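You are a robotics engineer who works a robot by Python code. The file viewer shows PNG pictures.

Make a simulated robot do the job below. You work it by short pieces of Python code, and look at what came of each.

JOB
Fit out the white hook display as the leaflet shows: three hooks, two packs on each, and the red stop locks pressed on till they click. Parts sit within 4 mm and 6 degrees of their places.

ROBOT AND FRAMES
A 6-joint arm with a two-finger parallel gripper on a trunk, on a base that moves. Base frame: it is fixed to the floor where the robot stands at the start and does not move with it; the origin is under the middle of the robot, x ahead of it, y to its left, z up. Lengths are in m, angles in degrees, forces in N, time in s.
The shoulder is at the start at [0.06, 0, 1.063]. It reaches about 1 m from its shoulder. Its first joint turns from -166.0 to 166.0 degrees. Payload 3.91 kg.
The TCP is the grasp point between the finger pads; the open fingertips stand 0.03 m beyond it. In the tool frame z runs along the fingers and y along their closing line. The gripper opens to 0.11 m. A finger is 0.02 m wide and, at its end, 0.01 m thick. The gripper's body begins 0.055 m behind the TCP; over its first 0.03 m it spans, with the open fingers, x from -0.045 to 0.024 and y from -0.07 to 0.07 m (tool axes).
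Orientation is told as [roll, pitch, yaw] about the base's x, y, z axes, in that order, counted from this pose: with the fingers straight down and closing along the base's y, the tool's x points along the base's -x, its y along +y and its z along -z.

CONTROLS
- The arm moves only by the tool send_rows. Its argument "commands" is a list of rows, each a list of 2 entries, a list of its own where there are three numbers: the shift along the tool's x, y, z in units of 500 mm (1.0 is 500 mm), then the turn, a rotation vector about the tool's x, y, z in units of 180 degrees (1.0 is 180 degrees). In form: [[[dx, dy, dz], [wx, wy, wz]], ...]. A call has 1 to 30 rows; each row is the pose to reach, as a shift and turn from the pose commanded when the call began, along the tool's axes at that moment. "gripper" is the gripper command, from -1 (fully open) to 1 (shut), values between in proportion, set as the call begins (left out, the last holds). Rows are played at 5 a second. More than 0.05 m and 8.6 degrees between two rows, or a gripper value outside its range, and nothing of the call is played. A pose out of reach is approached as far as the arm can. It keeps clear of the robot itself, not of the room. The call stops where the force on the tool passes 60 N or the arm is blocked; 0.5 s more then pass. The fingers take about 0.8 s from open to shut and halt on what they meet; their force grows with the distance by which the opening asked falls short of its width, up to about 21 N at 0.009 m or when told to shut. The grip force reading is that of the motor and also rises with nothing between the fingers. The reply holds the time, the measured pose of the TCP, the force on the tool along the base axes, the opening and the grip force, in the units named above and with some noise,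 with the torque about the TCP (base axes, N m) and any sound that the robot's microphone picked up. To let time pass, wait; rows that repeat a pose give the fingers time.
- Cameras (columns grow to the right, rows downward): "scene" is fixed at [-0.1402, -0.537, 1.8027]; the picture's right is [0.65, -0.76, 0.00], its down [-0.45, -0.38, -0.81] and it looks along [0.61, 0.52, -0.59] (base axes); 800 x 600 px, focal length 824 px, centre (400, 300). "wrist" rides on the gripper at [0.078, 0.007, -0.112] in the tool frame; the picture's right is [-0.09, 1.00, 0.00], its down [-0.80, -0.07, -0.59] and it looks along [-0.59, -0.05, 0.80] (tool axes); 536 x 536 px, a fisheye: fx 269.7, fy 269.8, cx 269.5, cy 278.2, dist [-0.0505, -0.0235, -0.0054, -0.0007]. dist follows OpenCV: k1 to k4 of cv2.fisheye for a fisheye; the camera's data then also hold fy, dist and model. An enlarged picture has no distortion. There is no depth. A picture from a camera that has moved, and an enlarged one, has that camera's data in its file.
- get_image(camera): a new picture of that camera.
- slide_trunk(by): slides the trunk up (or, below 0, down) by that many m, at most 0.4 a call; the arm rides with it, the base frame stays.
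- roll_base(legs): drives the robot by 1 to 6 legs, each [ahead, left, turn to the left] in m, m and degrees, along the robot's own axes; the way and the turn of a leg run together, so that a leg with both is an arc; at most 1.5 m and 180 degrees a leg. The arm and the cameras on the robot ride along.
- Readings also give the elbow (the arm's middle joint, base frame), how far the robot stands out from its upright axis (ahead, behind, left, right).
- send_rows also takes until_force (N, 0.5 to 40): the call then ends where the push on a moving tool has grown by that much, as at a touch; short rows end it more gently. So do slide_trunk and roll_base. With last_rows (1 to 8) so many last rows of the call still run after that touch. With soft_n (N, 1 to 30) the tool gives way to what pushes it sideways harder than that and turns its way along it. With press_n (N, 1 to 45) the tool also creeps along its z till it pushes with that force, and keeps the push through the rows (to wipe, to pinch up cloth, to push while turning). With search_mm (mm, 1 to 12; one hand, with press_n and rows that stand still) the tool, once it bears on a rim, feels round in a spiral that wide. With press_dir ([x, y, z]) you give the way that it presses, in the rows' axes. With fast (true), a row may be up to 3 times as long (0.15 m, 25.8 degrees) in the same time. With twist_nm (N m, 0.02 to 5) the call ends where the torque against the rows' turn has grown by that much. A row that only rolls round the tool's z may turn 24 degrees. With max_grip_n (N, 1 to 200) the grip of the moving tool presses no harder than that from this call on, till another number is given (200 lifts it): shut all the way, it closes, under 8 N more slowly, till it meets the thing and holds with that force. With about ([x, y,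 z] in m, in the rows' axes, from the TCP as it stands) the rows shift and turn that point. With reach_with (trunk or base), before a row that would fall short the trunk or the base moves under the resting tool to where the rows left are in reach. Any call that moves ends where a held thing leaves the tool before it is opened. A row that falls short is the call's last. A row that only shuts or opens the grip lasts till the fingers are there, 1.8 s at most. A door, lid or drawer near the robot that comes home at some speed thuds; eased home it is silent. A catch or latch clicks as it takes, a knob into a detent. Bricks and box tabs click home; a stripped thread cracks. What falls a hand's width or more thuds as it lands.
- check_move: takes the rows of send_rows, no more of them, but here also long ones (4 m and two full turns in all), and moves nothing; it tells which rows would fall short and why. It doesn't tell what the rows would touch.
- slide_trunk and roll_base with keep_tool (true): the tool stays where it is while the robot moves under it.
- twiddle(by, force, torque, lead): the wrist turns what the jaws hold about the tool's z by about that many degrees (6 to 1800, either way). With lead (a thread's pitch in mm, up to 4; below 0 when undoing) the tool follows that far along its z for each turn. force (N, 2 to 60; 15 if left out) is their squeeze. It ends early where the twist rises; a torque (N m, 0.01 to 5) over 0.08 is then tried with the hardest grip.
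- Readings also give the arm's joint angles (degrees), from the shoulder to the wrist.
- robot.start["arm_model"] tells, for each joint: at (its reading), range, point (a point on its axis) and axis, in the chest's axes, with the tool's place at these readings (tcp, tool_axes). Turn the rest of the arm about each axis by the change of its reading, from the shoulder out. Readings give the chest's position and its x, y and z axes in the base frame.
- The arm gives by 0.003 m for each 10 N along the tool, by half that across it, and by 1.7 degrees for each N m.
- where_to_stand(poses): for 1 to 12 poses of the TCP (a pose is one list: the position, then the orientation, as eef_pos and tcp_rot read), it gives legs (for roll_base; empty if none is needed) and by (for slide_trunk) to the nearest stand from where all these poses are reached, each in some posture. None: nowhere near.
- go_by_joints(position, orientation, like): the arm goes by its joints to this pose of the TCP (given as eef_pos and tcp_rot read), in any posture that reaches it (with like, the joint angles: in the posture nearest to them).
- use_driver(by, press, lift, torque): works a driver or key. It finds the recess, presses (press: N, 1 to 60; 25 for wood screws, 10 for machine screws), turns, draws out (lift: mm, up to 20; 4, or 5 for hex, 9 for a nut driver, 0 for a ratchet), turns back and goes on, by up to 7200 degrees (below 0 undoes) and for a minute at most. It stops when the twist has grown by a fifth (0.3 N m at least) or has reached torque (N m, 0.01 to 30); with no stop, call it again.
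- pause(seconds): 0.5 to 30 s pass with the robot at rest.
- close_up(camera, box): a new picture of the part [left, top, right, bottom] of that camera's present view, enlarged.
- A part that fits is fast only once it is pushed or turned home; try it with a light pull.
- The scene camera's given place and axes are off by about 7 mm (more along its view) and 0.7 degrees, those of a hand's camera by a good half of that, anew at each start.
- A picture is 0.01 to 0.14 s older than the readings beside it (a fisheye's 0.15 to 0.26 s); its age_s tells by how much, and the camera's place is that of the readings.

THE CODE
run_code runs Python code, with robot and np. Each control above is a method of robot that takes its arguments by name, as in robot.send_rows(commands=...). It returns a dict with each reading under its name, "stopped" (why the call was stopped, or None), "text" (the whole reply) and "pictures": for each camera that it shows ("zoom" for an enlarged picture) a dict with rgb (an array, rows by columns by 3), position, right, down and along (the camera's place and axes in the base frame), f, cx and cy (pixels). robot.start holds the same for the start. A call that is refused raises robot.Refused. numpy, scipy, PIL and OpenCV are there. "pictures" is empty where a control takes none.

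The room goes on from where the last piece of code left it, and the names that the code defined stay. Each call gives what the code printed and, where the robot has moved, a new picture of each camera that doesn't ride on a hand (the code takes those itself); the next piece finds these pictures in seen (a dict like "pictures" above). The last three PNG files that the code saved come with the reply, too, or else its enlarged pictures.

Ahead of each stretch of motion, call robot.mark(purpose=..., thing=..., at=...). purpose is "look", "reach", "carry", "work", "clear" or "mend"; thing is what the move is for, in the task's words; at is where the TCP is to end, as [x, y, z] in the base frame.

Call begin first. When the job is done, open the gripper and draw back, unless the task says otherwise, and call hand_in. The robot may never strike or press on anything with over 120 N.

Request:
begin()

```text
The code runs in /workdir/runs/start0.
time: 0.0
eef_pos: [0.4647, 0.5472, 0.9994]
tcp_rot: [0.0, 0.1, -0.1]
ft_force: [-0.1, -0.6, -0.6]
ft_torque: [-0.01, 0.0, 0.02]
opening: 0.11
finger_force: 0.1
joint angles: [-58.9, 57.6, 0.0, 45.6, 0.0, 76.8, 58.9]
elbow: [0.234, 0.2897, 1.3353]
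trunk travel left (down, up): [-0.478, 0.062]
robot x, y, heading: [-0.0007, 0.0024, 0.2]
stands out: [0.515, 0.28, 0.631, 0.28]
chest position: [0.0013, 0.0022, 1.0631]
chest axes: [[1.0, 0.0, -0.0008], [0.0, 1.0, -0.0021], [0.0008, 0.0021, 1.0]]
at 0 s; pictures: scene
```

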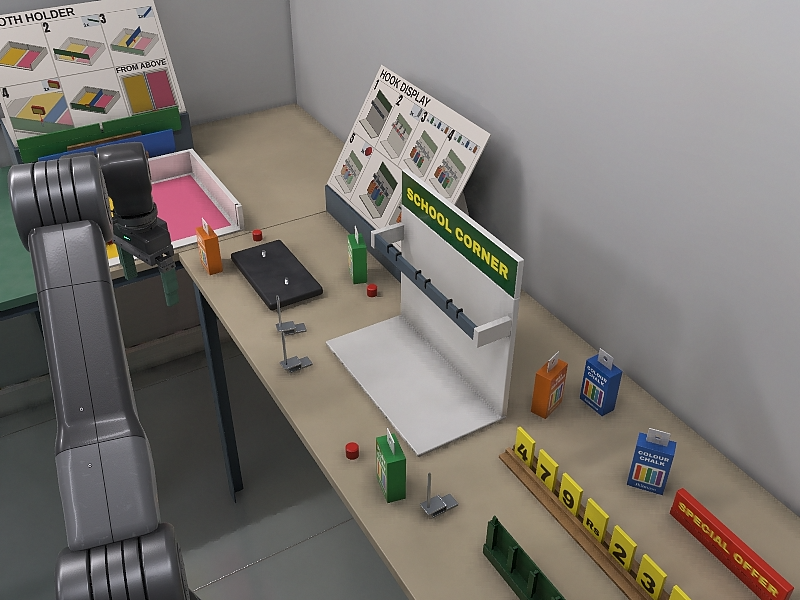

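```python
print(robot.start.keys())
print(robot.start['text'])
print(robot.start['arm_model'])
from PIL import Image
def save(p,name):
    Image.fromarray(p['rgb'] if isinstance(p,dict) else p).save(name)
r=robot.close_up(camera='scene',box=[320,55,500,235]);save(r['pictures']['zoom'],'a.png')
print(r['text'],r['pictures']['zoom']['rgb'].shape, {k:v for k,v in r['pictures']['zoom'].items() if k!='rgb'})
r=robot.get_image(camera='wrist');save(r['pictures']['wrist'],'b.png')
print({k:v for k,v in r['pictures']['wrist'].items() if k!='rgb'})
```

```text
dict_keys(['stopped', 'text', 'time', 'eef_pos', 'tcp_rot', 'ft_force', 'ft_torque', 'opening', 'finger_force', 'joint angles', 'elbow', 'trunk travel left (down, up)', 'robot x, y, heading', 'stands out', 'chest position', 'chest axes', 'pictures', 'arm_model'])
time: 0.0
eef_pos: [0.4647, 0.5472, 0.9994]
tcp_rot: [0.0, 0.1, -0.1]
ft_force: [-0.1, -0.6, -0.6]
ft_torque: [-0.01, 0.0, 0.02]
opening: 0.11
finger_force: 0.1
joint angles: [-58.9, 57.6, 0.0, 45.6, 0.0, 76.8, 58.9]
elbow: [0.234, 0.2897, 1.3353]
trunk travel left (down, up): [-0.478, 0.062]
robot x, y, heading: [-0.0007, 0.0024, 0.2]
stands out: [0.515, 0.28, 0.631, 0.28]
chest position: [0.0013, 0.0022, 1.0631]
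chest axes: [[1.0, 0.0, -0.0008], [0.0, 1.0, -0.0021], [0.0008, 0.0021, 1.0]]
{'at': [-58.9, 57.56, 0.0, 45.59, 0.03, 76.8, 58.9], 'range': [[-164.0, 164.0], [-84.0, 118.0], [0.0, 0.0], [2.0, 152.0], [-164.0, 164.0], [-115.0, 115.0], [-172.0, 172.0]], 'point': [[0.0593, -0.0018, -0.1798], [0.0591, -0.0022, 0.0002], [0.1153, 0.0909, 0.0696], [0.2324, 0.285, 0.2738], [0.2846, 0.3715, 0.1991], [0.4635, 0.5421, 0.1439], [0.4635, 0.5423, 0.0739]], 'axis': [[0.0008, 0.0021, -1.0], [-0.8563, 0.5165, 0.0004], [0.0, 0.0, 0.0], [-0.8563, 0.5165, 0.0004], [0.5031, 0.8343, -0.2253], [-0.8563, 0.5166, 0.0009], [0.0009, 0.0032, -1.0]], 'slides': [False, False, False, False, False, False, False], 'tcp': [0.4637, 0.5428, -0.0611], 'tool_axes': [[-1.0, 0.0, -0.0009], [0.0, 1.0, 0.0032], [0.0009, 0.0032, -1.0]]}
3.33 times; it has an f, cx and cy of its own (600, 800, 3) {'position': array([-0.1402, -0.537 ,  1.8027]), 'right': array([ 0.6496, -0.7603,  0.    ]), 'down': array([-0.4496, -0.3841, -0.8064]), 'along': array([ 0.6131,  0.5238, -0.5914]), 'f': 2747.5, 'cx': 366.7, 'cy': 816.7, 'age_s': 0.082}
{'position': array([0.3873, 0.5515, 1.1086]), 'right': array([ 8.770e-02,  9.961e-01, -3.000e-04]), 'down': array([ 0.8021, -0.0703,  0.593 ]), 'along': array([ 0.5908, -0.0522, -0.8052]), 'f': 269.7, 'cx': 269.5, 'cy': 278.2, 'fy': 269.8, 'dist': array([-0.0505, -0.0235, -0.0054, -0.0007]), 'model': 'fisheye', 'age_s': 0.178}
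at 0 s; pictures: a.png, b.png
```

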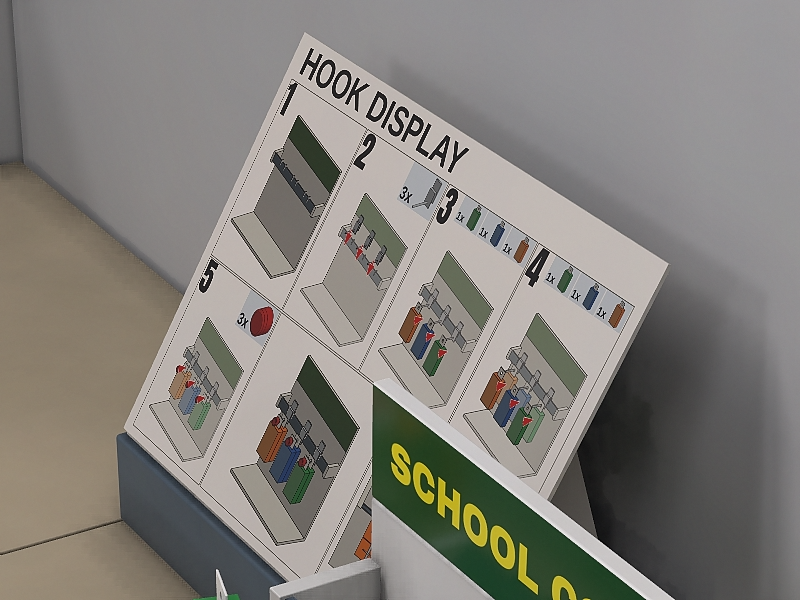

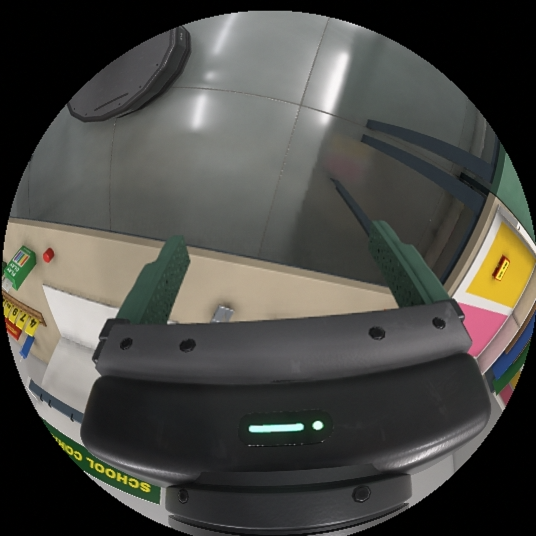

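```python
def zoom(box,name,cam='scene'):
    r=robot.close_up(camera=cam,box=list(box));p=r['pictures']['zoom']
    if name: save(p,name)
    return p
z1=zoom([360,85,440,165],'a.png')
z2=zoom([400,110,490,205],'b.png')
z3=zoom([330,135,420,235],'c.png')
```

```text
at 0 s; pictures: a.png, b.png, c.png
```

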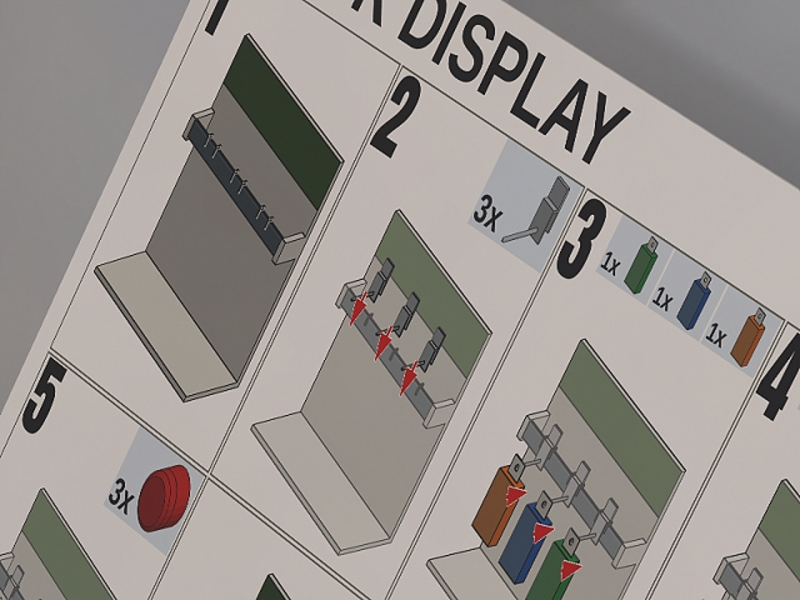

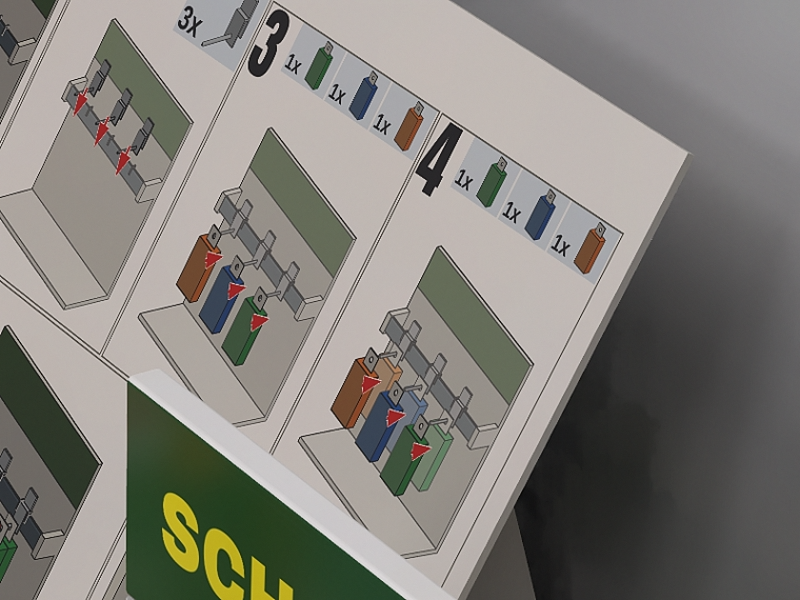

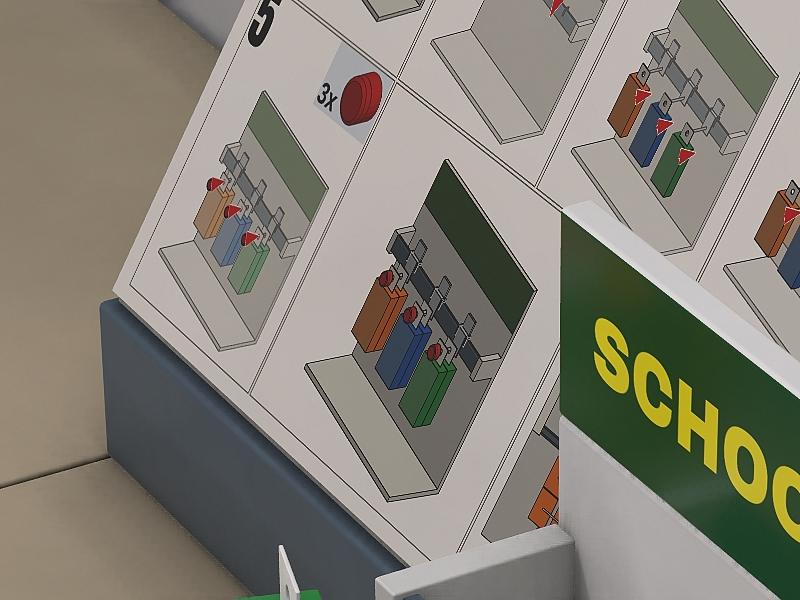

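```python
z4=zoom([240,280,360,380],'a.png')
z5=zoom([360,215,520,355],'b.png')
z6=zoom([335,420,475,525],'c.png')
```

```text
at 0 s; pictures: a.png, b.png, c.png
```

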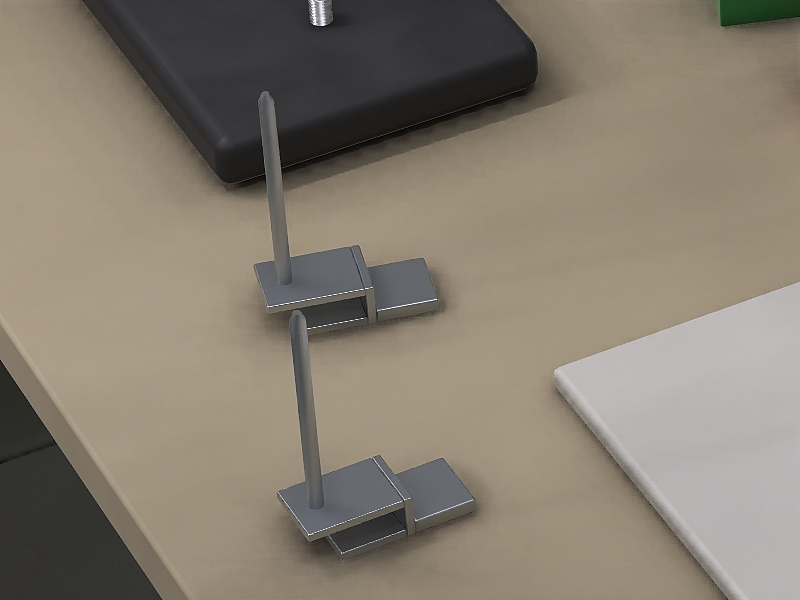

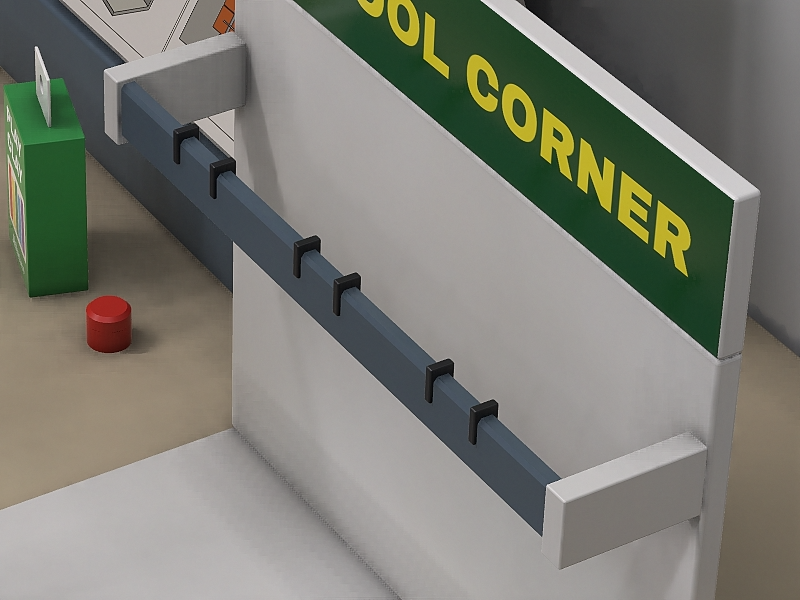

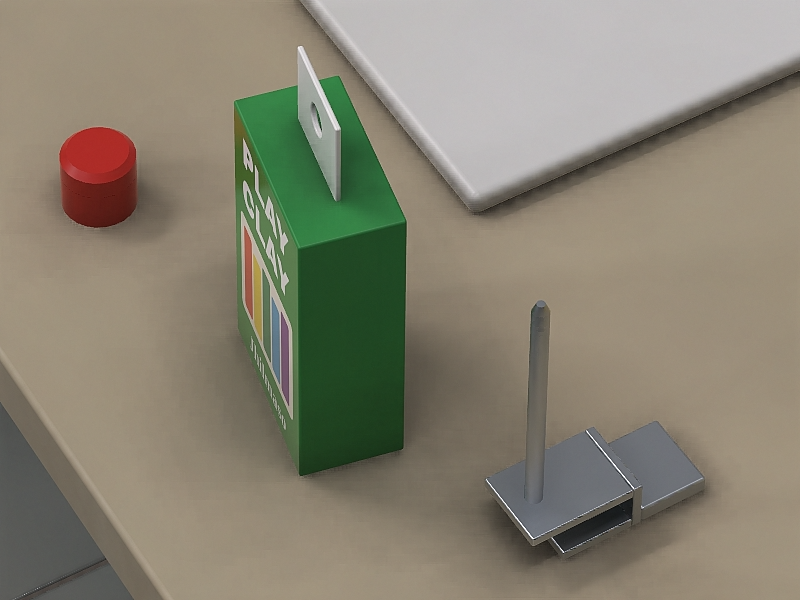

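```python
z7=zoom([185,205,330,315],'a.png')
z8=zoom([320,215,420,305],'b.png')
z9=zoom([515,335,690,505],'c.png')
```

```text
at 0 s; pictures: a.png, b.png, c.png
```

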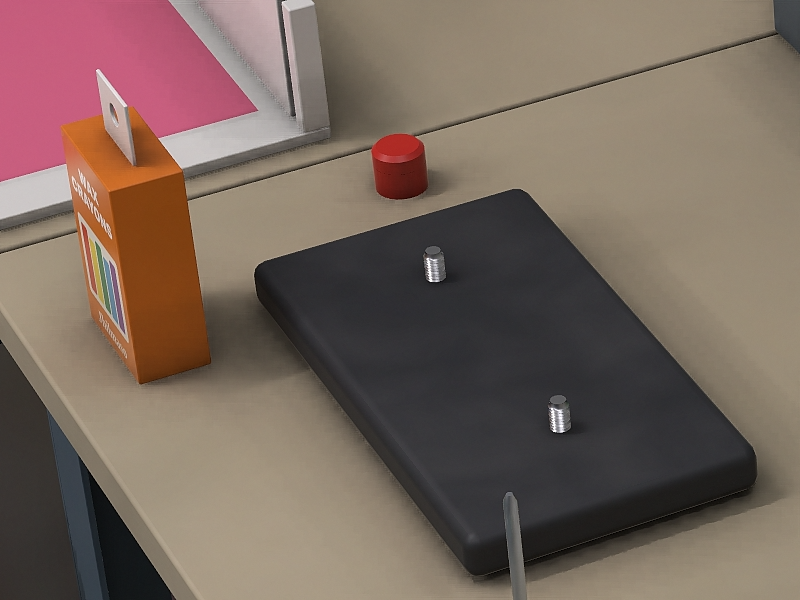

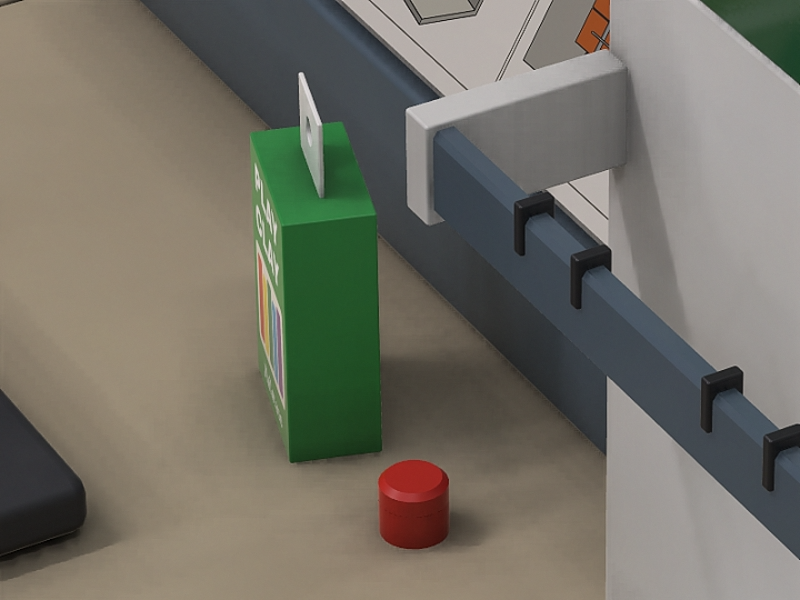

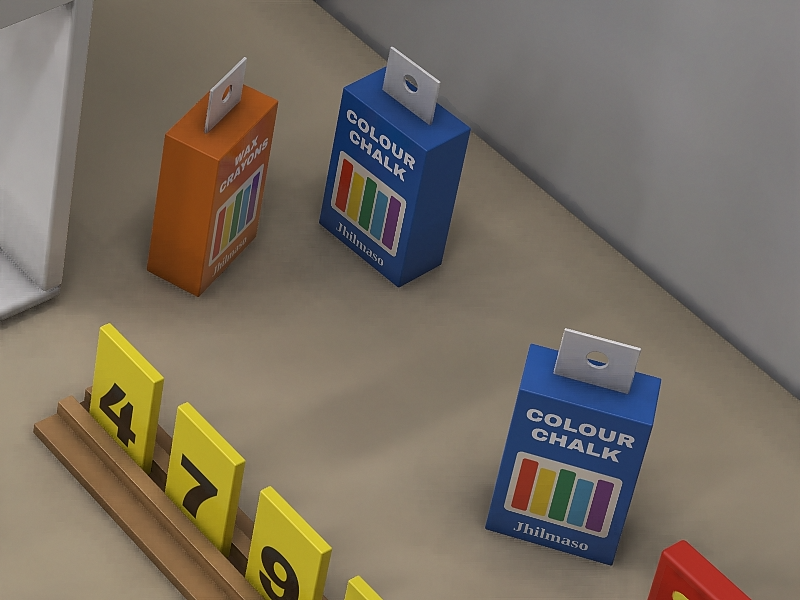

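```python
import cv2
from scipy.spatial.transform import Rotation as Rot
np.set_printoptions(precision=4,suppress=True,linewidth=160)
def camR(p): return np.stack([p['right'],p['down'],p['along']],1)
def ray(p,uv):
    u,v=uv
    if p.get('model')=='fisheye':
        K=np.array([[p['f'],0,p['cx']],[0,p['fy'],p['cy']],[0,0,1.]])
        xd=(u-p['cx'])/p['f'];yd=(v-p['cy'])/p['fy'];td=np.hypot(xd,yd);k=p['dist'];t=td
        for _ in range(30):
            f=t*(1+k[0]*t**2+k[1]*t**4+k[2]*t**6+k[3]*t**8)-td
            t-=f/(1+3*k[0]*t**2+5*k[1]*t**4+7*k[2]*t**6+9*k[3]*t**8)
        d=np.array([np.sin(t)*xd/td,np.sin(t)*yd/td,np.cos(t)])
    else:
        d=np.array([(u-p['cx'])/p['f'],(v-p['cy'])/p.get('fy',p['f']),1.])
    d=camR(p)@d
    return np.array(p['position'],float),d/np.linalg.norm(d)
def proj(p,X):
    X=np.atleast_2d(X);c=(X-p['position'])@np.linalg.inv(camR(p)).T
    if p.get('model')=='fisheye':
        r=np.hypot(c[:,0],c[:,1]);t=np.arctan2(r,c[:,2]);k=p['dist']
        td=t*(1+k[0]*t**2+k[1]*t**4+k[2]*t**6+k[3]*t**8)
        o=np.stack([p['cx']+p['f']*td*c[:,0]/r,p['cy']+p['fy']*td*c[:,1]/r],1)
    else:
        o=np.stack([p['cx']+p['f']*c[:,0]/c[:,2],p['cy']+p.get('fy',p['f'])*c[:,1]/c[:,2]],1)
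    return o
def onz(p,uv,z):
    o,d=ray(p,uv);return o+d*(z-o[2])/d[2]
def tri(*obs):
    A=np.zeros((3,3));b=np.zeros(3);rs=[ray(p,uv) for p,uv in obs]
    for o,d in rs:
        M=np.eye(3)-np.outer(d,d);A+=M;b+=M@o
    X=np.linalg.solve(A,b)
    return X,[round(float(np.linalg.norm(np.cross(X-o,d)))*1000,2) for o,d in rs]
w0=robot.get_image(camera='wrist')['pictures']['wrist']
s0=robot.get_image(camera='scene')['pictures']['scene']
wz1=zoom([5,225,125,345],'a.png','wrist')
wz2=zoom([160,230,300,340],'b.png','wrist')
for w in (wz1,wz2): print({k:v for k,v in w.items() if k!='rgb'},w['rgb'].shape)
```

```text
{'position': array([0.3873, 0.5515, 1.1086]), 'right': array([ 0.0877,  0.9961, -0.0003]), 'down': array([ 0.8021, -0.0703,  0.593 ]), 'along': array([ 0.5908, -0.0522, -0.8052]), 'f': 125.0, 'cx': 267.8, 'cy': 267.8, 'age_s': 0.178} (536, 536, 3)
{'position': array([0.3873, 0.5515, 1.1086]), 'right': array([ 0.0877,  0.9961, -0.0003]), 'down': array([ 0.8021, -0.0703,  0.593 ]), 'along': array([ 0.5908, -0.0522, -0.8052]), 'f': 956.3, 'cx': 425.0, 'cy': 240.6, 'age_s': 0.178} (536, 536, 3)
at 0 s; pictures: a.png, b.png
```

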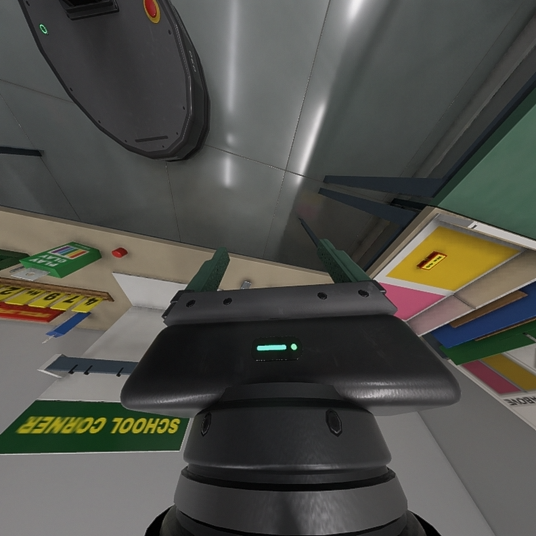

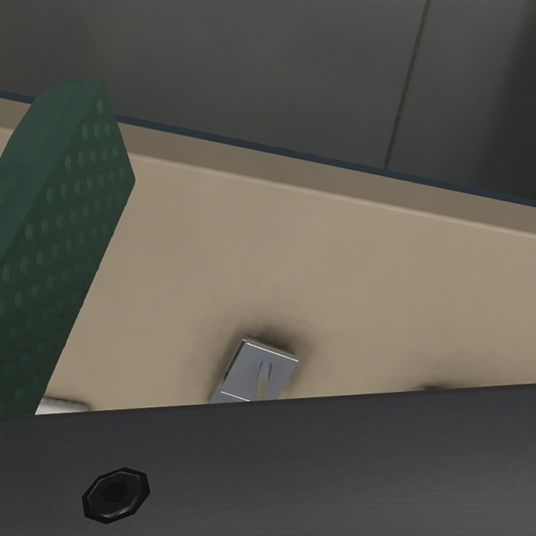

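```python
print(tri((wz2,(298,361)),(z4,(278,492))))
print(tri((wz2,(245,340)),(z4,(307,534))))
print(tri((wz1,(118,253)),(z6,(98,152))))
print('base corner',tri((wz1,(112,273)),(z6,(474,205))))
print('header top right', tri((w0,(160,510)),(s0,(402,172))))
wz3=zoom([30,260,130,440],'a.png','wrist')
print({k:v for k,v in wz3.items() if k!='rgb'})
save(cv2.resize(w0['rgb'][200:536,0:260],None,fx=3,fy=3,interpolation=cv2.INTER_CUBIC),'b.png')
```

```text
(array([0.6762, 0.4594, 0.7542]), [30.32, 30.32])
(array([0.6668, 0.4361, 0.7512]), [27.54, 27.54])
(array([0.5218, 0.1337, 0.815 ]), [3.2, 3.2])
base corner (array([0.5877, 0.0463, 0.8045]), [0.25, 0.25])
header top right (array([0.8547, 0.311 , 1.1333]), [8.32, 8.32])
{'position': array([0.3873, 0.5515, 1.1086]), 'right': array([ 0.0877,  0.9961, -0.0003]), 'down': array([ 0.8021, -0.0703,  0.593 ]), 'along': array([ 0.5908, -0.0522, -0.8052]), 'f': 238.0, 'cx': 510.2, 'cy': 25.5, 'age_s': 0.178}
at 0 s; pictures: a.png, b.png
```

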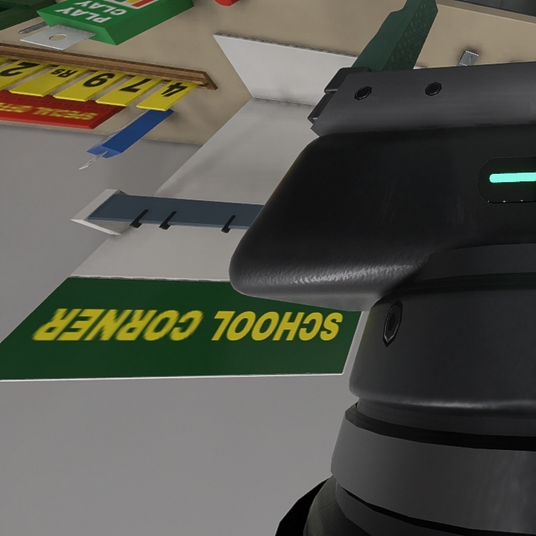

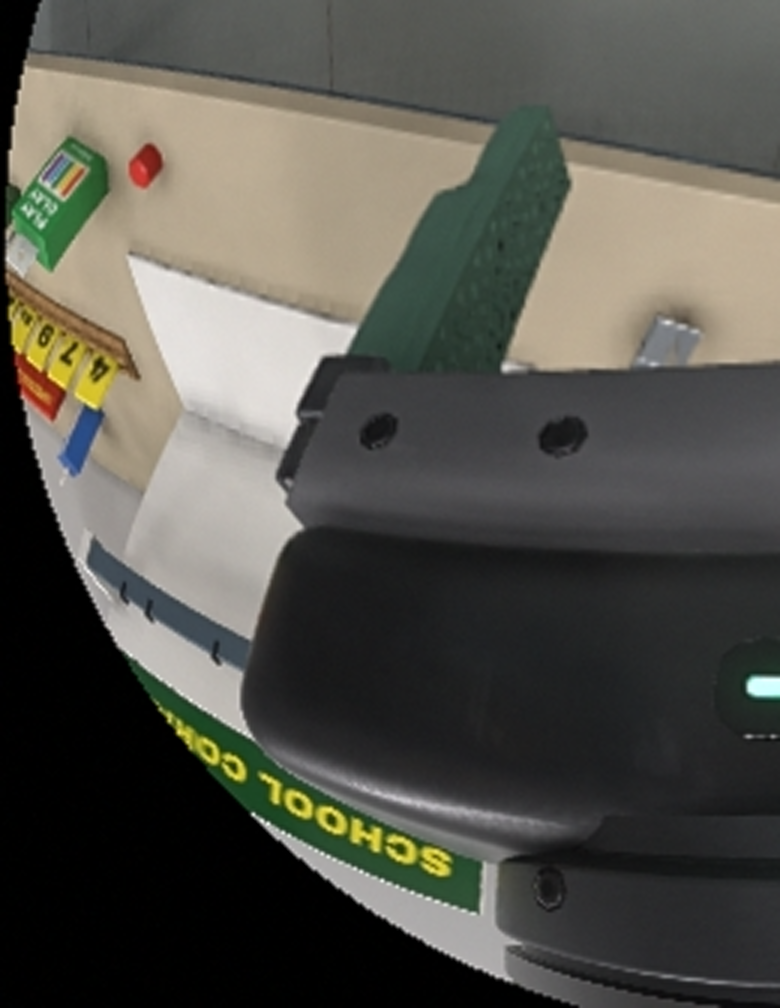

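```python
print(tri((wz2,(298,361)),(z4,(254,265))))
print(tri((wz2,(245,340)),(z4,(266,306))))
T=0.797
def show(n,p,pts,z):
    P=np.array([onz(p,q,z) for q in pts]);print(n);print(P, 'lens',np.linalg.norm(np.diff(P,axis=0),axis=1),'ang',np.degrees(np.arctan2(np.diff(P[:,1]),np.diff(P[:,0]))));return P
def height(p,uv,xy):
    o,d=ray(p,uv);t=np.dot(xy[:2]-o[:2],d[:2])/np.dot(d[:2],d[:2]);X=o+t*d;return X,np.linalg.norm(X[:2]-xy[:2])
show('base',s0,[(326,341),(418,453),(501,416),(401,314)],T+0.008)
show('table edge',s0,[(178,253),(413,600)],T)
show('table back',s0,[(296,104),(525,291),(800,521)],T)
P=show('green2',z6,[(238,325),(301,475),(403,449)],T);print(height(z6,(299,248),P[1]),height(z6,(406,222),P[2]))
P=show('green1',z8,[(290,462),(381,451)],T);print(height(z8,(284,225),P[0]))
P=show('orange1',z7,[(93,318),(140,383),(211,363)],T);print(height(z7,(108,191),P[1]))
P=show('orange2',z9,[(147,270),(198,296),(257,237)],T);print(height(z9,(218,159),P[1]))
P=show('blue1',z9,[(319,222),(399,287),(442,264)],T);print(height(z9,(426,151),P[1]))
P=show('blue2',z9,[(486,528),(612,565)],T);print(height(z9,(520,389),P[0]))
for n,p,uv in [('l1',z7,(401,185)),('l2',z8,(414,529)),('l3',z6,(100,200))]: print(n,onz(p,uv,T))
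show('hookA tab',z4,[(377,318),(439,307)],T)
show('hookB tab',z4,[(416,531),(475,511)],T)
show('hookC tab',z6,[(641,519),(703,489)],T)
```

```text
(array([0.6665, 0.4726, 0.8114]), [1.8, 1.8])
(array([0.6529, 0.4526, 0.8121]), [2.5, 2.5])
base
[[ 0.7009  0.3682  0.805 ]
 [ 0.5919  0.0498  0.805 ]
 [ 0.7507 -0.004   0.805 ]
 [ 0.8594  0.3144  0.805 ]] lens [0.3365 0.1676 0.3364] ang [-108.9008  -18.7292   71.1462]
table edge
[[ 0.7149  0.8468  0.797 ]
 [ 0.3822 -0.1142  0.797 ]] lens [1.017] ang [-109.0951]
table back
[[ 1.4655  1.2525  0.797 ]
 [ 1.0967  0.1754  0.797 ]
 [ 0.8657 -0.4725  0.797 ]] lens [1.1385 0.6878] ang [-108.9009 -109.6223]
green2
[[0.5153 0.072  0.797 ]
 [0.4868 0.0237 0.797 ]
 [0.5115 0.0085 0.797 ]] lens [0.0561 0.029 ] ang [-120.5124  -31.5447]
(array([0.487 , 0.0235, 0.886 ]), np.float64(0.0002693422091151205)) (array([0.5118, 0.0082, 0.8861]), np.float64(0.00042905324607400935))
green1
[[0.8812 0.4652 0.797 ]
 [0.9045 0.4473 0.797 ]] lens [0.0294] ang [-37.5276]
(array([0.882 , 0.4644, 0.8863]), np.float64(0.0011288128933371426))
orange1
[[0.7224 0.7743 0.797 ]
 [0.7052 0.7234 0.797 ]
 [0.7324 0.713  0.797 ]] lens [0.0537 0.0292] ang [-108.689   -20.8012]
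(array([0.7051, 0.7234, 0.8862]), np.float64(7.896785138266537e-05))
orange2
[[ 0.8008 -0.0328  0.797 ]
 [ 0.8016 -0.0618  0.797 ]
 [ 0.8564 -0.0616  0.797 ]] lens [0.029  0.0547] ang [-88.238    0.1503]
(array([ 0.8017, -0.0618,  0.8864]), np.float64(9.240950320842589e-05))
blue1
[[ 0.886  -0.0796  0.797 ]
 [ 0.871  -0.1333  0.797 ]
 [ 0.8991 -0.1414  0.797 ]] lens [0.0558 0.0293] ang [-105.6643  -16.085 ]
(array([ 0.8709, -0.1332,  0.8858]), np.float64(0.00012947149411766799))
blue2
[[ 0.7603 -0.2393  0.797 ]
 [ 0.7773 -0.2918  0.797 ]] lens [0.0552] ang [-72.0497]
(array([ 0.7603, -0.2395,  0.8857]), np.float64(0.00017259011525071267))
l1 [0.8705 0.7561 0.797 ]
l2 [0.8798 0.4109 0.797 ]
l3 [0.5245 0.1335 0.797 ]
hookA tab
[[0.6874 0.4373 0.797 ]
 [0.7046 0.4261 0.797 ]] lens [0.0205] ang [-33.163]
hookB tab
[[0.622  0.3515 0.797 ]
 [0.6405 0.3443 0.797 ]] lens [0.0198] ang [-21.0602]
hookC tab
[[ 0.5347 -0.0553  0.797 ]
 [ 0.5536 -0.0618  0.797 ]] lens [0.0199] ang [-18.9463]
at 0 s; pictures: none, as the robot has not moved
```

```python
TH=np.radians(-18.85)
RD=Rot.from_rotvec([0,0,TH]).as_matrix()
def toD(X): return np.asarray(X)@RD
def toB(X): return np.asarray(X)@RD.T
def onD(p,uv,ax,val):
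    o,d=ray(p,uv);o=toD(o);d=toD(d);return o+d*(val-o[ax])/d[ax]
print('panel foot',onD(z5,(232,426),2,T+0.008),onD(z5,(400,598),2,T+0.008))
UP=onD(z5,(232,426),2,T+0.008)[0]
for uv in [(706,447),(690,433),(701,517),(245,43),(244,105),(735,201),(719,358)]: print(uv,onD(z5,uv,0,UP))
zt=onD(z5,(706,447),0,UP)[2]
for uv in [(546,486),(563,502),(104,70),(119,82)]: print(uv,onD(z5,uv,2,zt))
r1=zoom([365,215,465,290],'a.png');r2=zoom([420,275,520,350],'b.png')
hA=zoom([255,288,325,340],'c.png')
print(r1['f'],hA['f'])
```

```text
panel foot [0.7107 0.5743 0.805 ] [0.7105 0.4297 0.805 ]
(706, 447) [0.7107 0.2359 1.0168]
(690, 433) [0.7107 0.2456 1.0168]
(701, 517) [0.7107 0.2347 0.9849]
(245, 43) [0.7107 0.5636 1.0182]
(244, 105) [0.7107 0.5643 0.9866]
(735, 201) [0.7107 0.2337 1.1256]
(719, 358) [0.7107 0.2337 1.0584]
(546, 486) [0.6474 0.2467 1.0168]
(563, 502) [0.6473 0.236  1.0168]
(104, 70) [0.6491 0.5771 1.0168]
(119, 82) [0.6499 0.5654 1.0168]
6593.9 9419.9
at 0 s; pictures: a.png, b.png, c.png
```

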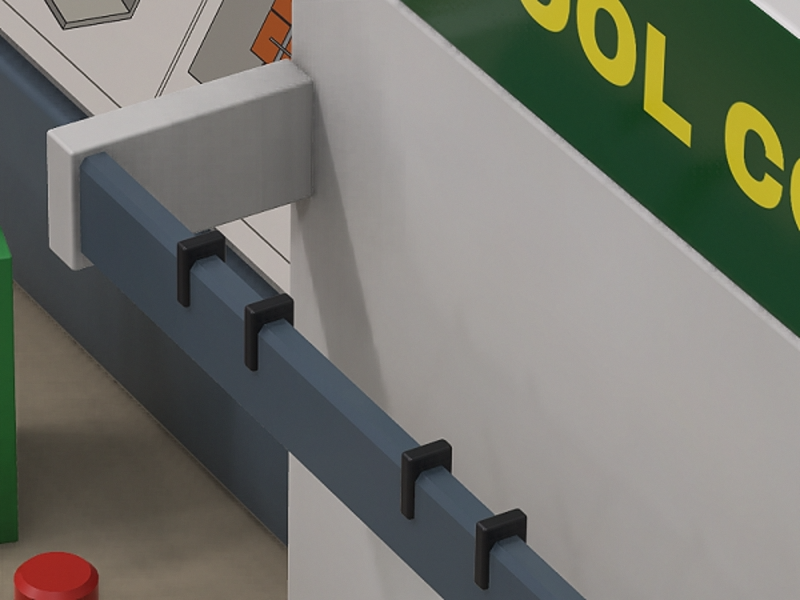

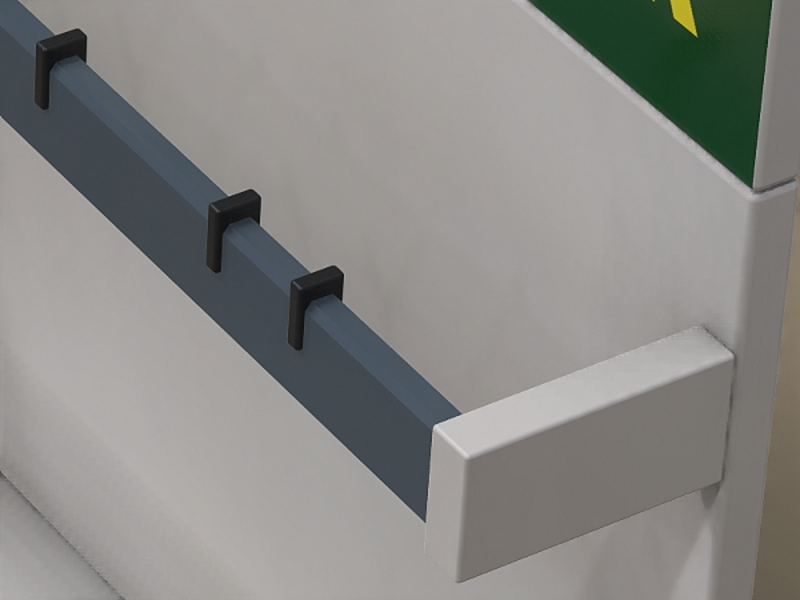

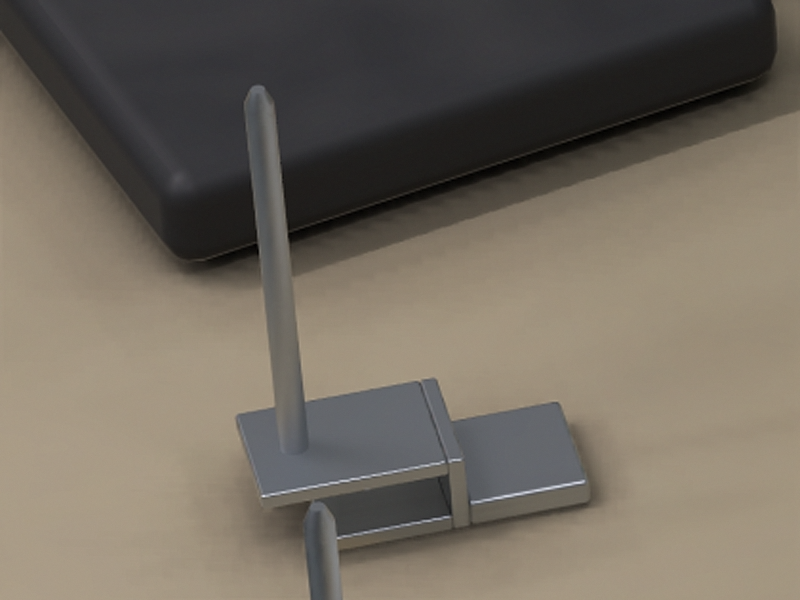

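```python
hB=zoom([255,322,330,378],'a.png');hC=zoom([402,467,474,521],'b.png')
for uv in [(85,160),(93,153),(103,152),(82,257)]: print('railL',uv,onD(r1,uv,1,0.5645))
for uv in [(433,424),(463,414)]: print('railR',uv,onD(r2,uv,2,1.014))
for p,uv in [(r1,(178,241)),(r1,(186,248)),(r1,(224,235)),(r1,(245,305)),(r1,(254,312)),(r1,(402,452)),(r1,(412,459)),(r1,(476,523)),(r1,(486,530)),(r2,(208,206)),(r2,(218,213)),(r2,(290,282)),(r2,(300,290)),(r2,(343,272))]: print('rib',uv,onD(p,uv,2,1.019))
```

```text
railL (85, 160) [0.6518 0.5645 1.0149]
railL (93, 153) [0.6539 0.5645 1.0161]
railL (103, 152) [0.6565 0.5645 1.0155]
railL (82, 257) [0.6505 0.5645 0.9893]
railR (433, 424) [0.6502 0.2504 1.014 ]
railR (463, 414) [0.657 0.25  1.014]
rib (178, 241) [0.6497 0.5185 1.019 ]
rib (186, 248) [0.6497 0.5152 1.019 ]
rib (224, 235) [0.6597 0.5155 1.019 ]
rib (245, 305) [0.6493 0.4886 1.019 ]
rib (254, 312) [0.6496 0.4852 1.019 ]
rib (402, 452) [0.649  0.4227 1.019 ]
rib (412, 459) [0.6495 0.4194 1.019 ]
rib (476, 523) [0.6486 0.3926 1.019 ]
rib (486, 530) [0.649  0.3894 1.019 ]
rib (208, 206) [0.648  0.3265 1.019 ]
rib (218, 213) [0.6484 0.3235 1.019 ]
rib (290, 282) [0.648 0.297 1.019]
rib (300, 290) [0.6482 0.2938 1.019 ]
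rib (343, 272) [0.6589 0.2944 1.019 ]
at 0 s; pictures: a.png, b.png
```

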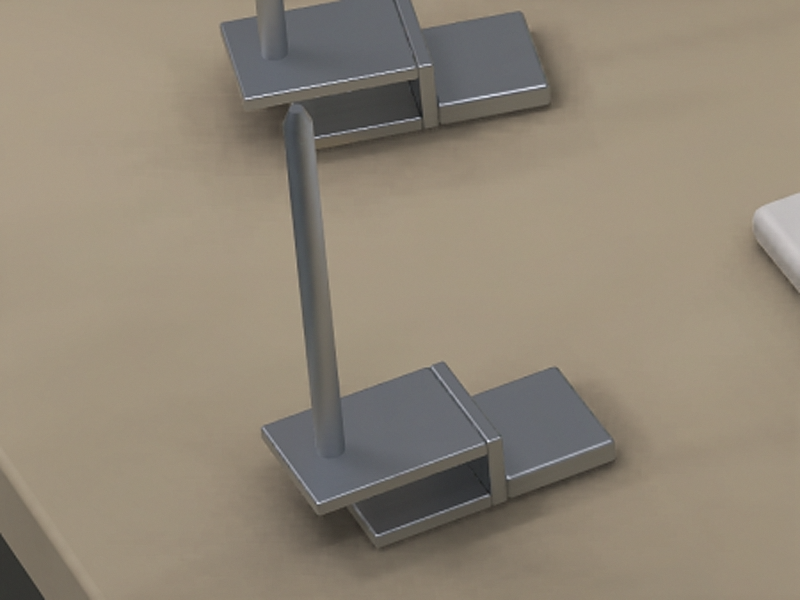

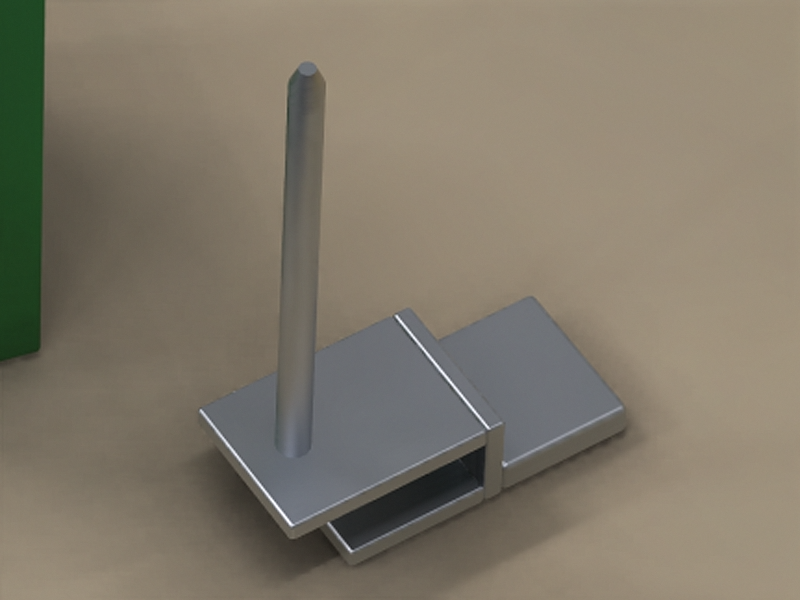

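```python
from scipy.optimize import least_squares
# lying-hook frame: x toward tab, y left, z up(prong); origin: bridge inner face, centre, table
def hookpts(d):
    W,H,tp,Lf,Lr,tb,Lt,Wt,Ht,xp,Lp,xt=d
    return dict(fl=(-Lf,W/2,H),fr=(-Lf,-W/2,H),frb=(-Lf,-W/2,H-tp),rr=(-Lr,-W/2,tp),rrb=(-Lr,-W/2,0),
      bl=(tb,W/2,H),br=(tb,-W/2,H),bri=(0,-W/2,H),brb=(tb,-W/2,0),brib=(0,-W/2,0),tl=(Lt,Wt/2,Ht),tr=(Lt,-Wt/2,Ht),trb=(Lt,-Wt/2,0),p0=(xp,0,H),tip=(xt,0,H+Lp))
obs={'A':(hA,dict(fl=(235,415),fr=(264,498),frb=(265,510),bl=(436,378),br=(465,459),bri=(448,461),brb=(470,525),brib=(454,529),tl=(560,401),tr=(590,481),trb=(591,500),p0=(293,445),tip=(259,90))),
'B':(hB,dict(fl=(260,428),fr=(317,505),frb=(318,517),rr=(378,537),rrb=(379,549),bl=(444,361),br=(502,437),bri=(488,442),brb=(506,501),brib=(492,506),tl=(557,365),tr=(615,439),trb=(616,458),p0=(330,448),tip=(297,107))),
'C':(hC,dict(fl=(197,409),fr=(293,530),frb=(293,541),rr=(353,555),rrb=(353,566),bl=(410,307),br=(504,423),bri=(488,431),brb=(501,493),brib=(485,501),tl=(532,295),tr=(626,407),trb=(625,428),p0=(293,445),tip=(308,69)))}
def res(x):
    o=[];pts=hookpts(x[9:])
    for i,(k,(p,ob)) in enumerate(obs.items()):
        R=Rot.from_rotvec([0,0,x[3*i+2]]).as_matrix();t=np.array([x[3*i],x[3*i+1],T])
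        for n,uv in ob.items(): o+=list(proj(p,R@np.array(pts[n])+t)[0]-uv)
    return o
x0=[.69,.45,-.57,.62,.36,-.37,.535,-.04,-.33,.024,.015,.003,.033,.022,.003,.024,.022,.005,-.027,.08,-.027]
s=least_squares(res,x0);print(np.std(s.fun));print(dict(zip('W,H,tp,Lf,Lr,tb,Lt,Wt,Ht,xp,Lp,xt'.split(','),np.round(s.x[9:]*1000,2))))
for i in range(3): print(s.x[3*i:3*i+2],toD([s.x[3*i],s.x[3*i+1],T]),np.degrees(s.x[3*i+2]-TH))
hookfit=s.x.copy()
```

```text
0.7680797034677893
{'W': np.float64(23.8), 'H': np.float64(14.54), 'tp': np.float64(2.62), 'Lf': np.float64(31.87), 'Lr': np.float64(21.64), 'tb': np.float64(2.79), 'Lt': np.float64(23.82), 'Wt': np.float64(23.16), 'Ht': np.float64(4.45), 'xp': np.float64(-24.08), 'Lp': np.float64(75.05), 'xt': np.float64(-23.51)}
[0.6898 0.4472] [0.5083 0.6461 0.797 ] -12.758872088341347
[0.6225 0.3632] [0.4718 0.5448 0.797 ] 0.13962411850663675
[ 0.5349 -0.0437] [0.5203 0.1315 0.797 ] 0.8412573124903189
at 0 s; pictures: none, as the robot has not moved
```

```python
from scipy.spatial.transform import Slerp
AM=robot.start['arm_model'];q0=np.array(AM['at']);AP=np.array(AM['point']);AX=np.array(AM['axis']);QR=np.array(AM['range'])
R0=np.diag([-1.,1,-1])
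def Rz(a): return Rot.from_rotvec([0,0,np.radians(a)]).as_matrix()
def Ry(a): return Rot.from_rotvec([0,np.radians(a),0]).as_matrix()
def Rx(a): return Rot.from_rotvec([np.radians(a),0,0]).as_matrix()
def ori(yaw,tilt,roll=0): return Rz(yaw)@Ry(-tilt)@R0@Rz(roll)
def fk(q):
    R=np.eye(3);t=np.zeros(3);pts=[]
    for i in range(7):
        pts.append(R@AP[i]+t)
        if i==2: continue
        Ri=Rot.from_rotvec(AX[i]/np.linalg.norm(AX[i])*np.radians(q[i]-q0[i])).as_matrix()
        t=t+R@(AP[i]-Ri@AP[i]);R=R@Ri
    return R@np.array(AM['tcp'])+t,R@np.array(AM['tool_axes']).T,np.array(pts)
IDX=[0,1,3,4,5,6]
def ik(p,R,stand,qi):
    # p,R in D frame; stand=(u,v,headingD,chest z)
    Rc=Rz(stand[2]);pc=np.array([stand[0],stand[1],stand[3]]);pl=Rc.T@(np.array(p)-pc);Rl=Rc.T@R
    def f(x):
        q=np.zeros(7);q[IDX]=x;a,b,_=fk(q);return np.r_[(a-pl)*3,Rot.from_matrix(b@Rl.T).as_rotvec()]
    s=least_squares(f,np.clip(np.array(qi,float)[IDX],QR[IDX,0]+.1,QR[IDX,1]-.1),bounds=(QR[IDX,0],QR[IDX,1]))
    q=np.zeros(7);q[IDX]=s.x
    return q,np.linalg.norm(s.fun),fk(q)[2]@Rc.T+pc
def test(stand,L):
    print('stand',stand)
    for n,p,R in L:
        az=-np.degrees(np.arctan2(p[1]-stand[1],p[0]-stand[0]-.06))
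        q,e,pts=ik(p,R,stand,[az,30,0,90,0,40 if R[2,2]<-0.3 else -40,0]);print(' ',n,np.round(q),round(e,4),'elbow',pts[3].round(2),'wrist',pts[5].round(2))
S1=(-0.08,0.40,0,1.063)
test(S1,[('hB',(.448,.545,.867),ori(0,0)),('hA',(.485,.651,.867),ori(-12.8,0)),('hC',(.496,.131,.867),ori(1,0)),
 ('sL',(.592,.502,.991),ori(0,90)),('sM',(.592,.406,.991),ori(0,90)),('sR',(.592,.31,.991),ori(0,90)),('sMback',(.52,.406,.991),ori(0,90)),
 ('g1',(.70,.75,.88),ori(-18,40)),('o1',(.44,.94,.88),ori(0,40)),('pL',(.55,.502,.975),ori(0,40)),('pM',(.55,.406,.975),ori(0,40)),('pL2',(.64,.502,.975),ori(0,40))])
S2=(0.05,0.22,0,1.063)
test(S2,[('b1',(.88,.186,.88),ori(3,40)),('b2',(.83,0,.88),ori(37,40)),('o2',(.80,.225,.88),ori(109,40)),('o2',(.80,.225,.88),ori(109,25)),('g2',(.47,.205,.88),ori(-12,40)),('pL',(.55,.502,.975),ori(0,40)),('pM',(.55,.406,.975),ori(0,40)),('pR',(.53,.31,.975),ori(0,40))])
S3=(-0.05,0.58,0,1.063)
test(S3,[('l1',(.58,1.0,.83),ori(0,0)),('l2',(.70,.673,.83),ori(0,0)),('l3',(.453,.296,.83),ori(0,0)),('kL',(.52,.502,.991),ori(0,90)),('kM',(.52,.406,.991),ori(0,90)),('kR',(.52,.31,.991),ori(0,90))])
```

```text
stand (-0.08, 0.4, 0, 1.063)
  hB [-25.  50.   0.  91.  -0.  40.  25.] 0.0 elbow [0.25 0.52 1.38] wrist [0.45 0.54 1.07]
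  hA [-33.  56.   0.  76.  -0.  48.  46.] 0.0 elbow [0.25 0.58 1.35] wrist [0.48 0.65 1.07]
  hC [ 21.  57.   0.  73.  -0.  50. -22.] 0.0 elbow [0.29 0.28 1.34] wrist [0.5  0.13 1.07]
  sL [-22.  56.   0.  98.  25. -66. -11.] 0.0 elbow [0.28 0.52 1.35] wrist [0.39 0.5  0.99]
  sM [-10.  56.   0. 103.  11. -68.  -4.] 0.0 elbow [0.3  0.45 1.35] wrist [0.39 0.41 0.99]
  sR [  3.  56.   0. 103.  -3. -69.   1.] 0.0 elbow [0.31 0.38 1.34] wrist [0.39 0.31 0.99]
  sMback [-12.  54.   0. 114.  13. -78.  -3.] 0.0 elbow [0.29 0.46 1.36] wrist [0.31 0.41 0.99]
  g1 [-37.  75.   0.  45. -48.  45.  86.] 0.0 elbow [0.3  0.64 1.22] wrist [0.57 0.79 1.04]
  o1 [-62.  66.   0.  69. -59.  41. 107.] 0.0 elbow [0.16 0.73 1.28] wrist [0.31 0.94 1.04]
  pL [  -8.   40.    0.  104. -128.    7.  134.] 0.0 elbow [0.22 0.43 1.42] wrist [0.42 0.5  1.13]
  pM [ -6.  39.   0. 102. -33.   2.  38.] 0.068 elbow [0.21 0.42 1.43] wrist [0.43 0.39 1.14]
  pL2 [-14.  48.   0.  89. -67.  10.  77.] 0.0 elbow [0.26 0.47 1.39] wrist [0.51 0.5  1.13]
stand (0.05, 0.22, 0, 1.063)
  b1 [-2. 66.  0. 59.  1. 15. -2.] 0.0 elbow [0.48 0.23 1.29] wrist [0.75 0.18 1.04]
  b2 [ 22.  69.   0.  43.  43.  53. -81.] 0.0 elbow [0.47 0.07 1.26] wrist [ 0.72 -0.08  1.04]
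  o2 [   5.   78.    0.   25.   36.   95. -117.] 0.0 elbow [0.52 0.18 1.2 ] wrist [0.84 0.1  1.04]
  o2 [   1.   73.    0.   33.   23.   84. -115.] 0.0 elbow [0.5  0.21 1.24] wrist [0.83 0.14 1.07]
  g2 [-17.  44.   0. 128.  34. -34.  -7.] 0.0 elbow [0.36 0.29 1.41] wrist [0.34 0.23 1.04]
  pL [-42.  38.   0. 112. -93.  26. 128.] 0.0 elbow [0.27 0.37 1.43] wrist [0.42 0.5  1.13]
  pM [ -26.   33.    0.  120. -121.   19.  143.] 0.0 elbow [0.28 0.3  1.45] wrist [0.42 0.41 1.13]
  pR [ -13.   26.    0.  112.  110.   -9. -100.] 0.0 elbow [0.25 0.25 1.47] wrist [0.4  0.31 1.13]
stand (-0.05, 0.58, 0, 1.063)
  l1 [-42.  74.   0.  40.  -0.  66.  42.] 0.0 elbow [0.31 0.84 1.23] wrist [0.58 1.   1.04]
  l2 [-13.  72.   0.  44.  -0.  63.  13.] 0.0 elbow [0.39 0.67 1.24] wrist [0.7  0.67 1.04]
  l3 [ 25.  56.   0.  84.  -0.  40. -25.] 0.0 elbow [0.31 0.44 1.34] wrist [0.45 0.3  1.04]
  kL [  2.  54.   0. 120.  -2. -84.   0.] 0.0 elbow [0.33 0.57 1.35] wrist [0.31 0.5  0.99]
  kM [ 19.  55.   0. 117. -19. -82.   3.] 0.0 elbow [0.31 0.47 1.35] wrist [0.31 0.41 0.99]
  kR [ 34.  56.   0. 110. -34. -78.   8.] 0.0 elbow [0.28 0.39 1.34] wrist [0.31 0.31 0.99]
at 0 s; pictures: none, as the robot has not moved
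```

```python
def poseD(r):
    R=Rot.from_euler('xyz',r['tcp_rot'],degrees=True).as_matrix()@R0
    return toD(np.array(r['eef_pos'])),RD.T@R
def eul(R): return Rot.from_matrix(R@R0).as_euler('xyz',degrees=True)
def rep(r):
    p,R=poseD(r);b=r['robot x, y, heading']
    print('t',r['time'],'stop',r['stopped'],'pD',p,'z',R[:,2],'y',R[:,1],'F',toD(np.array(r['ft_force'])).round(1),'Tq',toD(np.array(r['ft_torque'])).round(2),'open',r['opening'],r['finger_force'])
    print('   q',r['joint angles'],'baseD',toD([b[0],b[1],0])[:2],round(b[2]-np.degrees(TH),1),'chest z',r['chest position'][2])
    known=('time','eef_pos','tcp_rot','ft_','opening','finger_force','joint angles','elbow','trunk travel','robot x','stands out','chest')
    for l in r['text'].splitlines():
        if not l.startswith(known): print('   >>',l)
robot.mark(purpose='reach',thing='hook',at=[0.465,0.547,1.0])
r=robot.roll_base(legs=[[-0.013,0.41,-19.05]],keep_tool=True);rep(r)
r=robot.get_image(camera='wrist');print(r['text'],r.keys());w1=r['pictures']['wrist'];save(w1,'a.png')
```

```text
t 8.7 stop None pD [0.264  0.6692 0.9991] z [-0.0039  0.0005 -1.    ] y [-0.3214  0.9469  0.0017] F [ 0.6  0.6 -0.1] Tq [-0.    0.01 -0.01] open 0.11 0.1
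   q [-53.1, 25.2, 0.0, 104.5, 0.1, 50.3, 33.9] baseD [-0.0756  0.4043] -0.6 chest z 1.0632
taken dict_keys(['stopped', 'text', 'taken', 'pictures'])
at 9 s; pictures: scene, a.png
```

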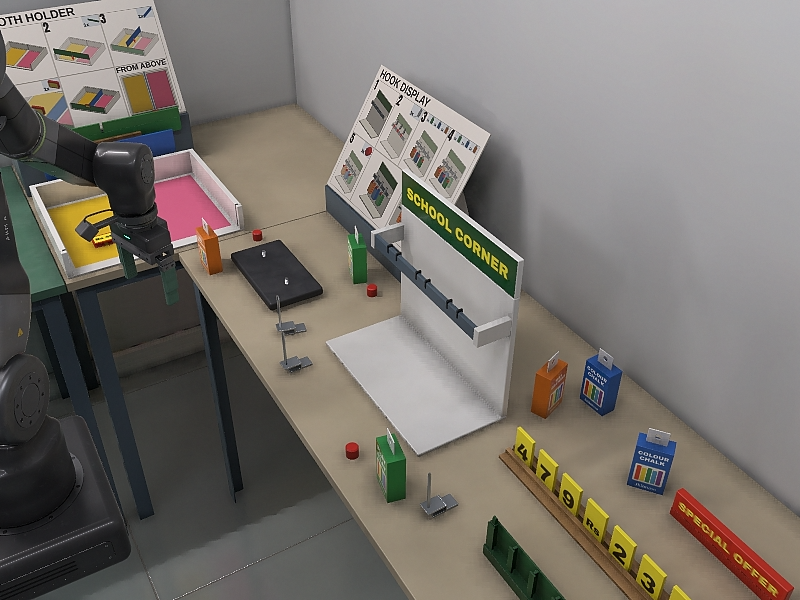

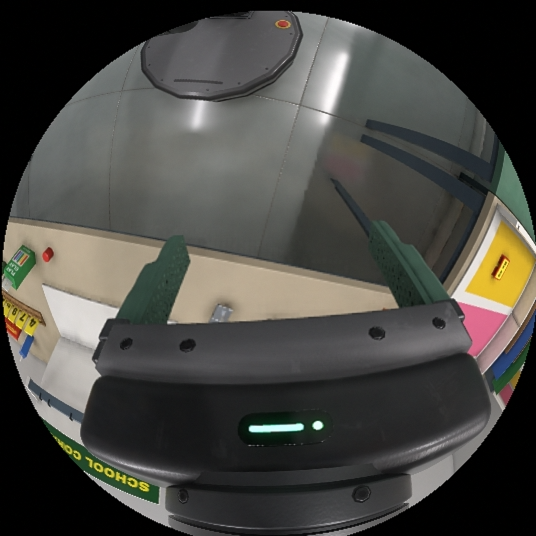

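```python
for i in range(3):
    p=robot.get_image(camera='wrist')['pictures']['wrist'];print(p['position'],p['along'],p['right'])
c=robot.check_move(commands=[[[0,0,0],[0,0,0]]]);print(c)
f1=zoom([110,200,230,320],'a.png','wrist');f2=zoom([340,200,460,320],'b.png','wrist')
g0=zoom([70,190,230,310],'c.png')
```

```text
[0.3881 0.5529 1.1104] [ 0.5916 -0.0522 -0.8046] [ 0.0878  0.9961 -0.0001]
[0.3881 0.5529 1.1104] [ 0.5916 -0.0522 -0.8046] [ 0.0878  0.9961 -0.0001]
[0.3881 0.5529 1.1104] [ 0.5916 -0.0522 -0.8046] [ 0.0878  0.9961 -0.0001]
{'stopped': None, 'text': 'every row is in reach', 'every row is in reach': '', 'pictures': {}}
at 9 s; pictures: scene, a.png, b.png, c.png
```

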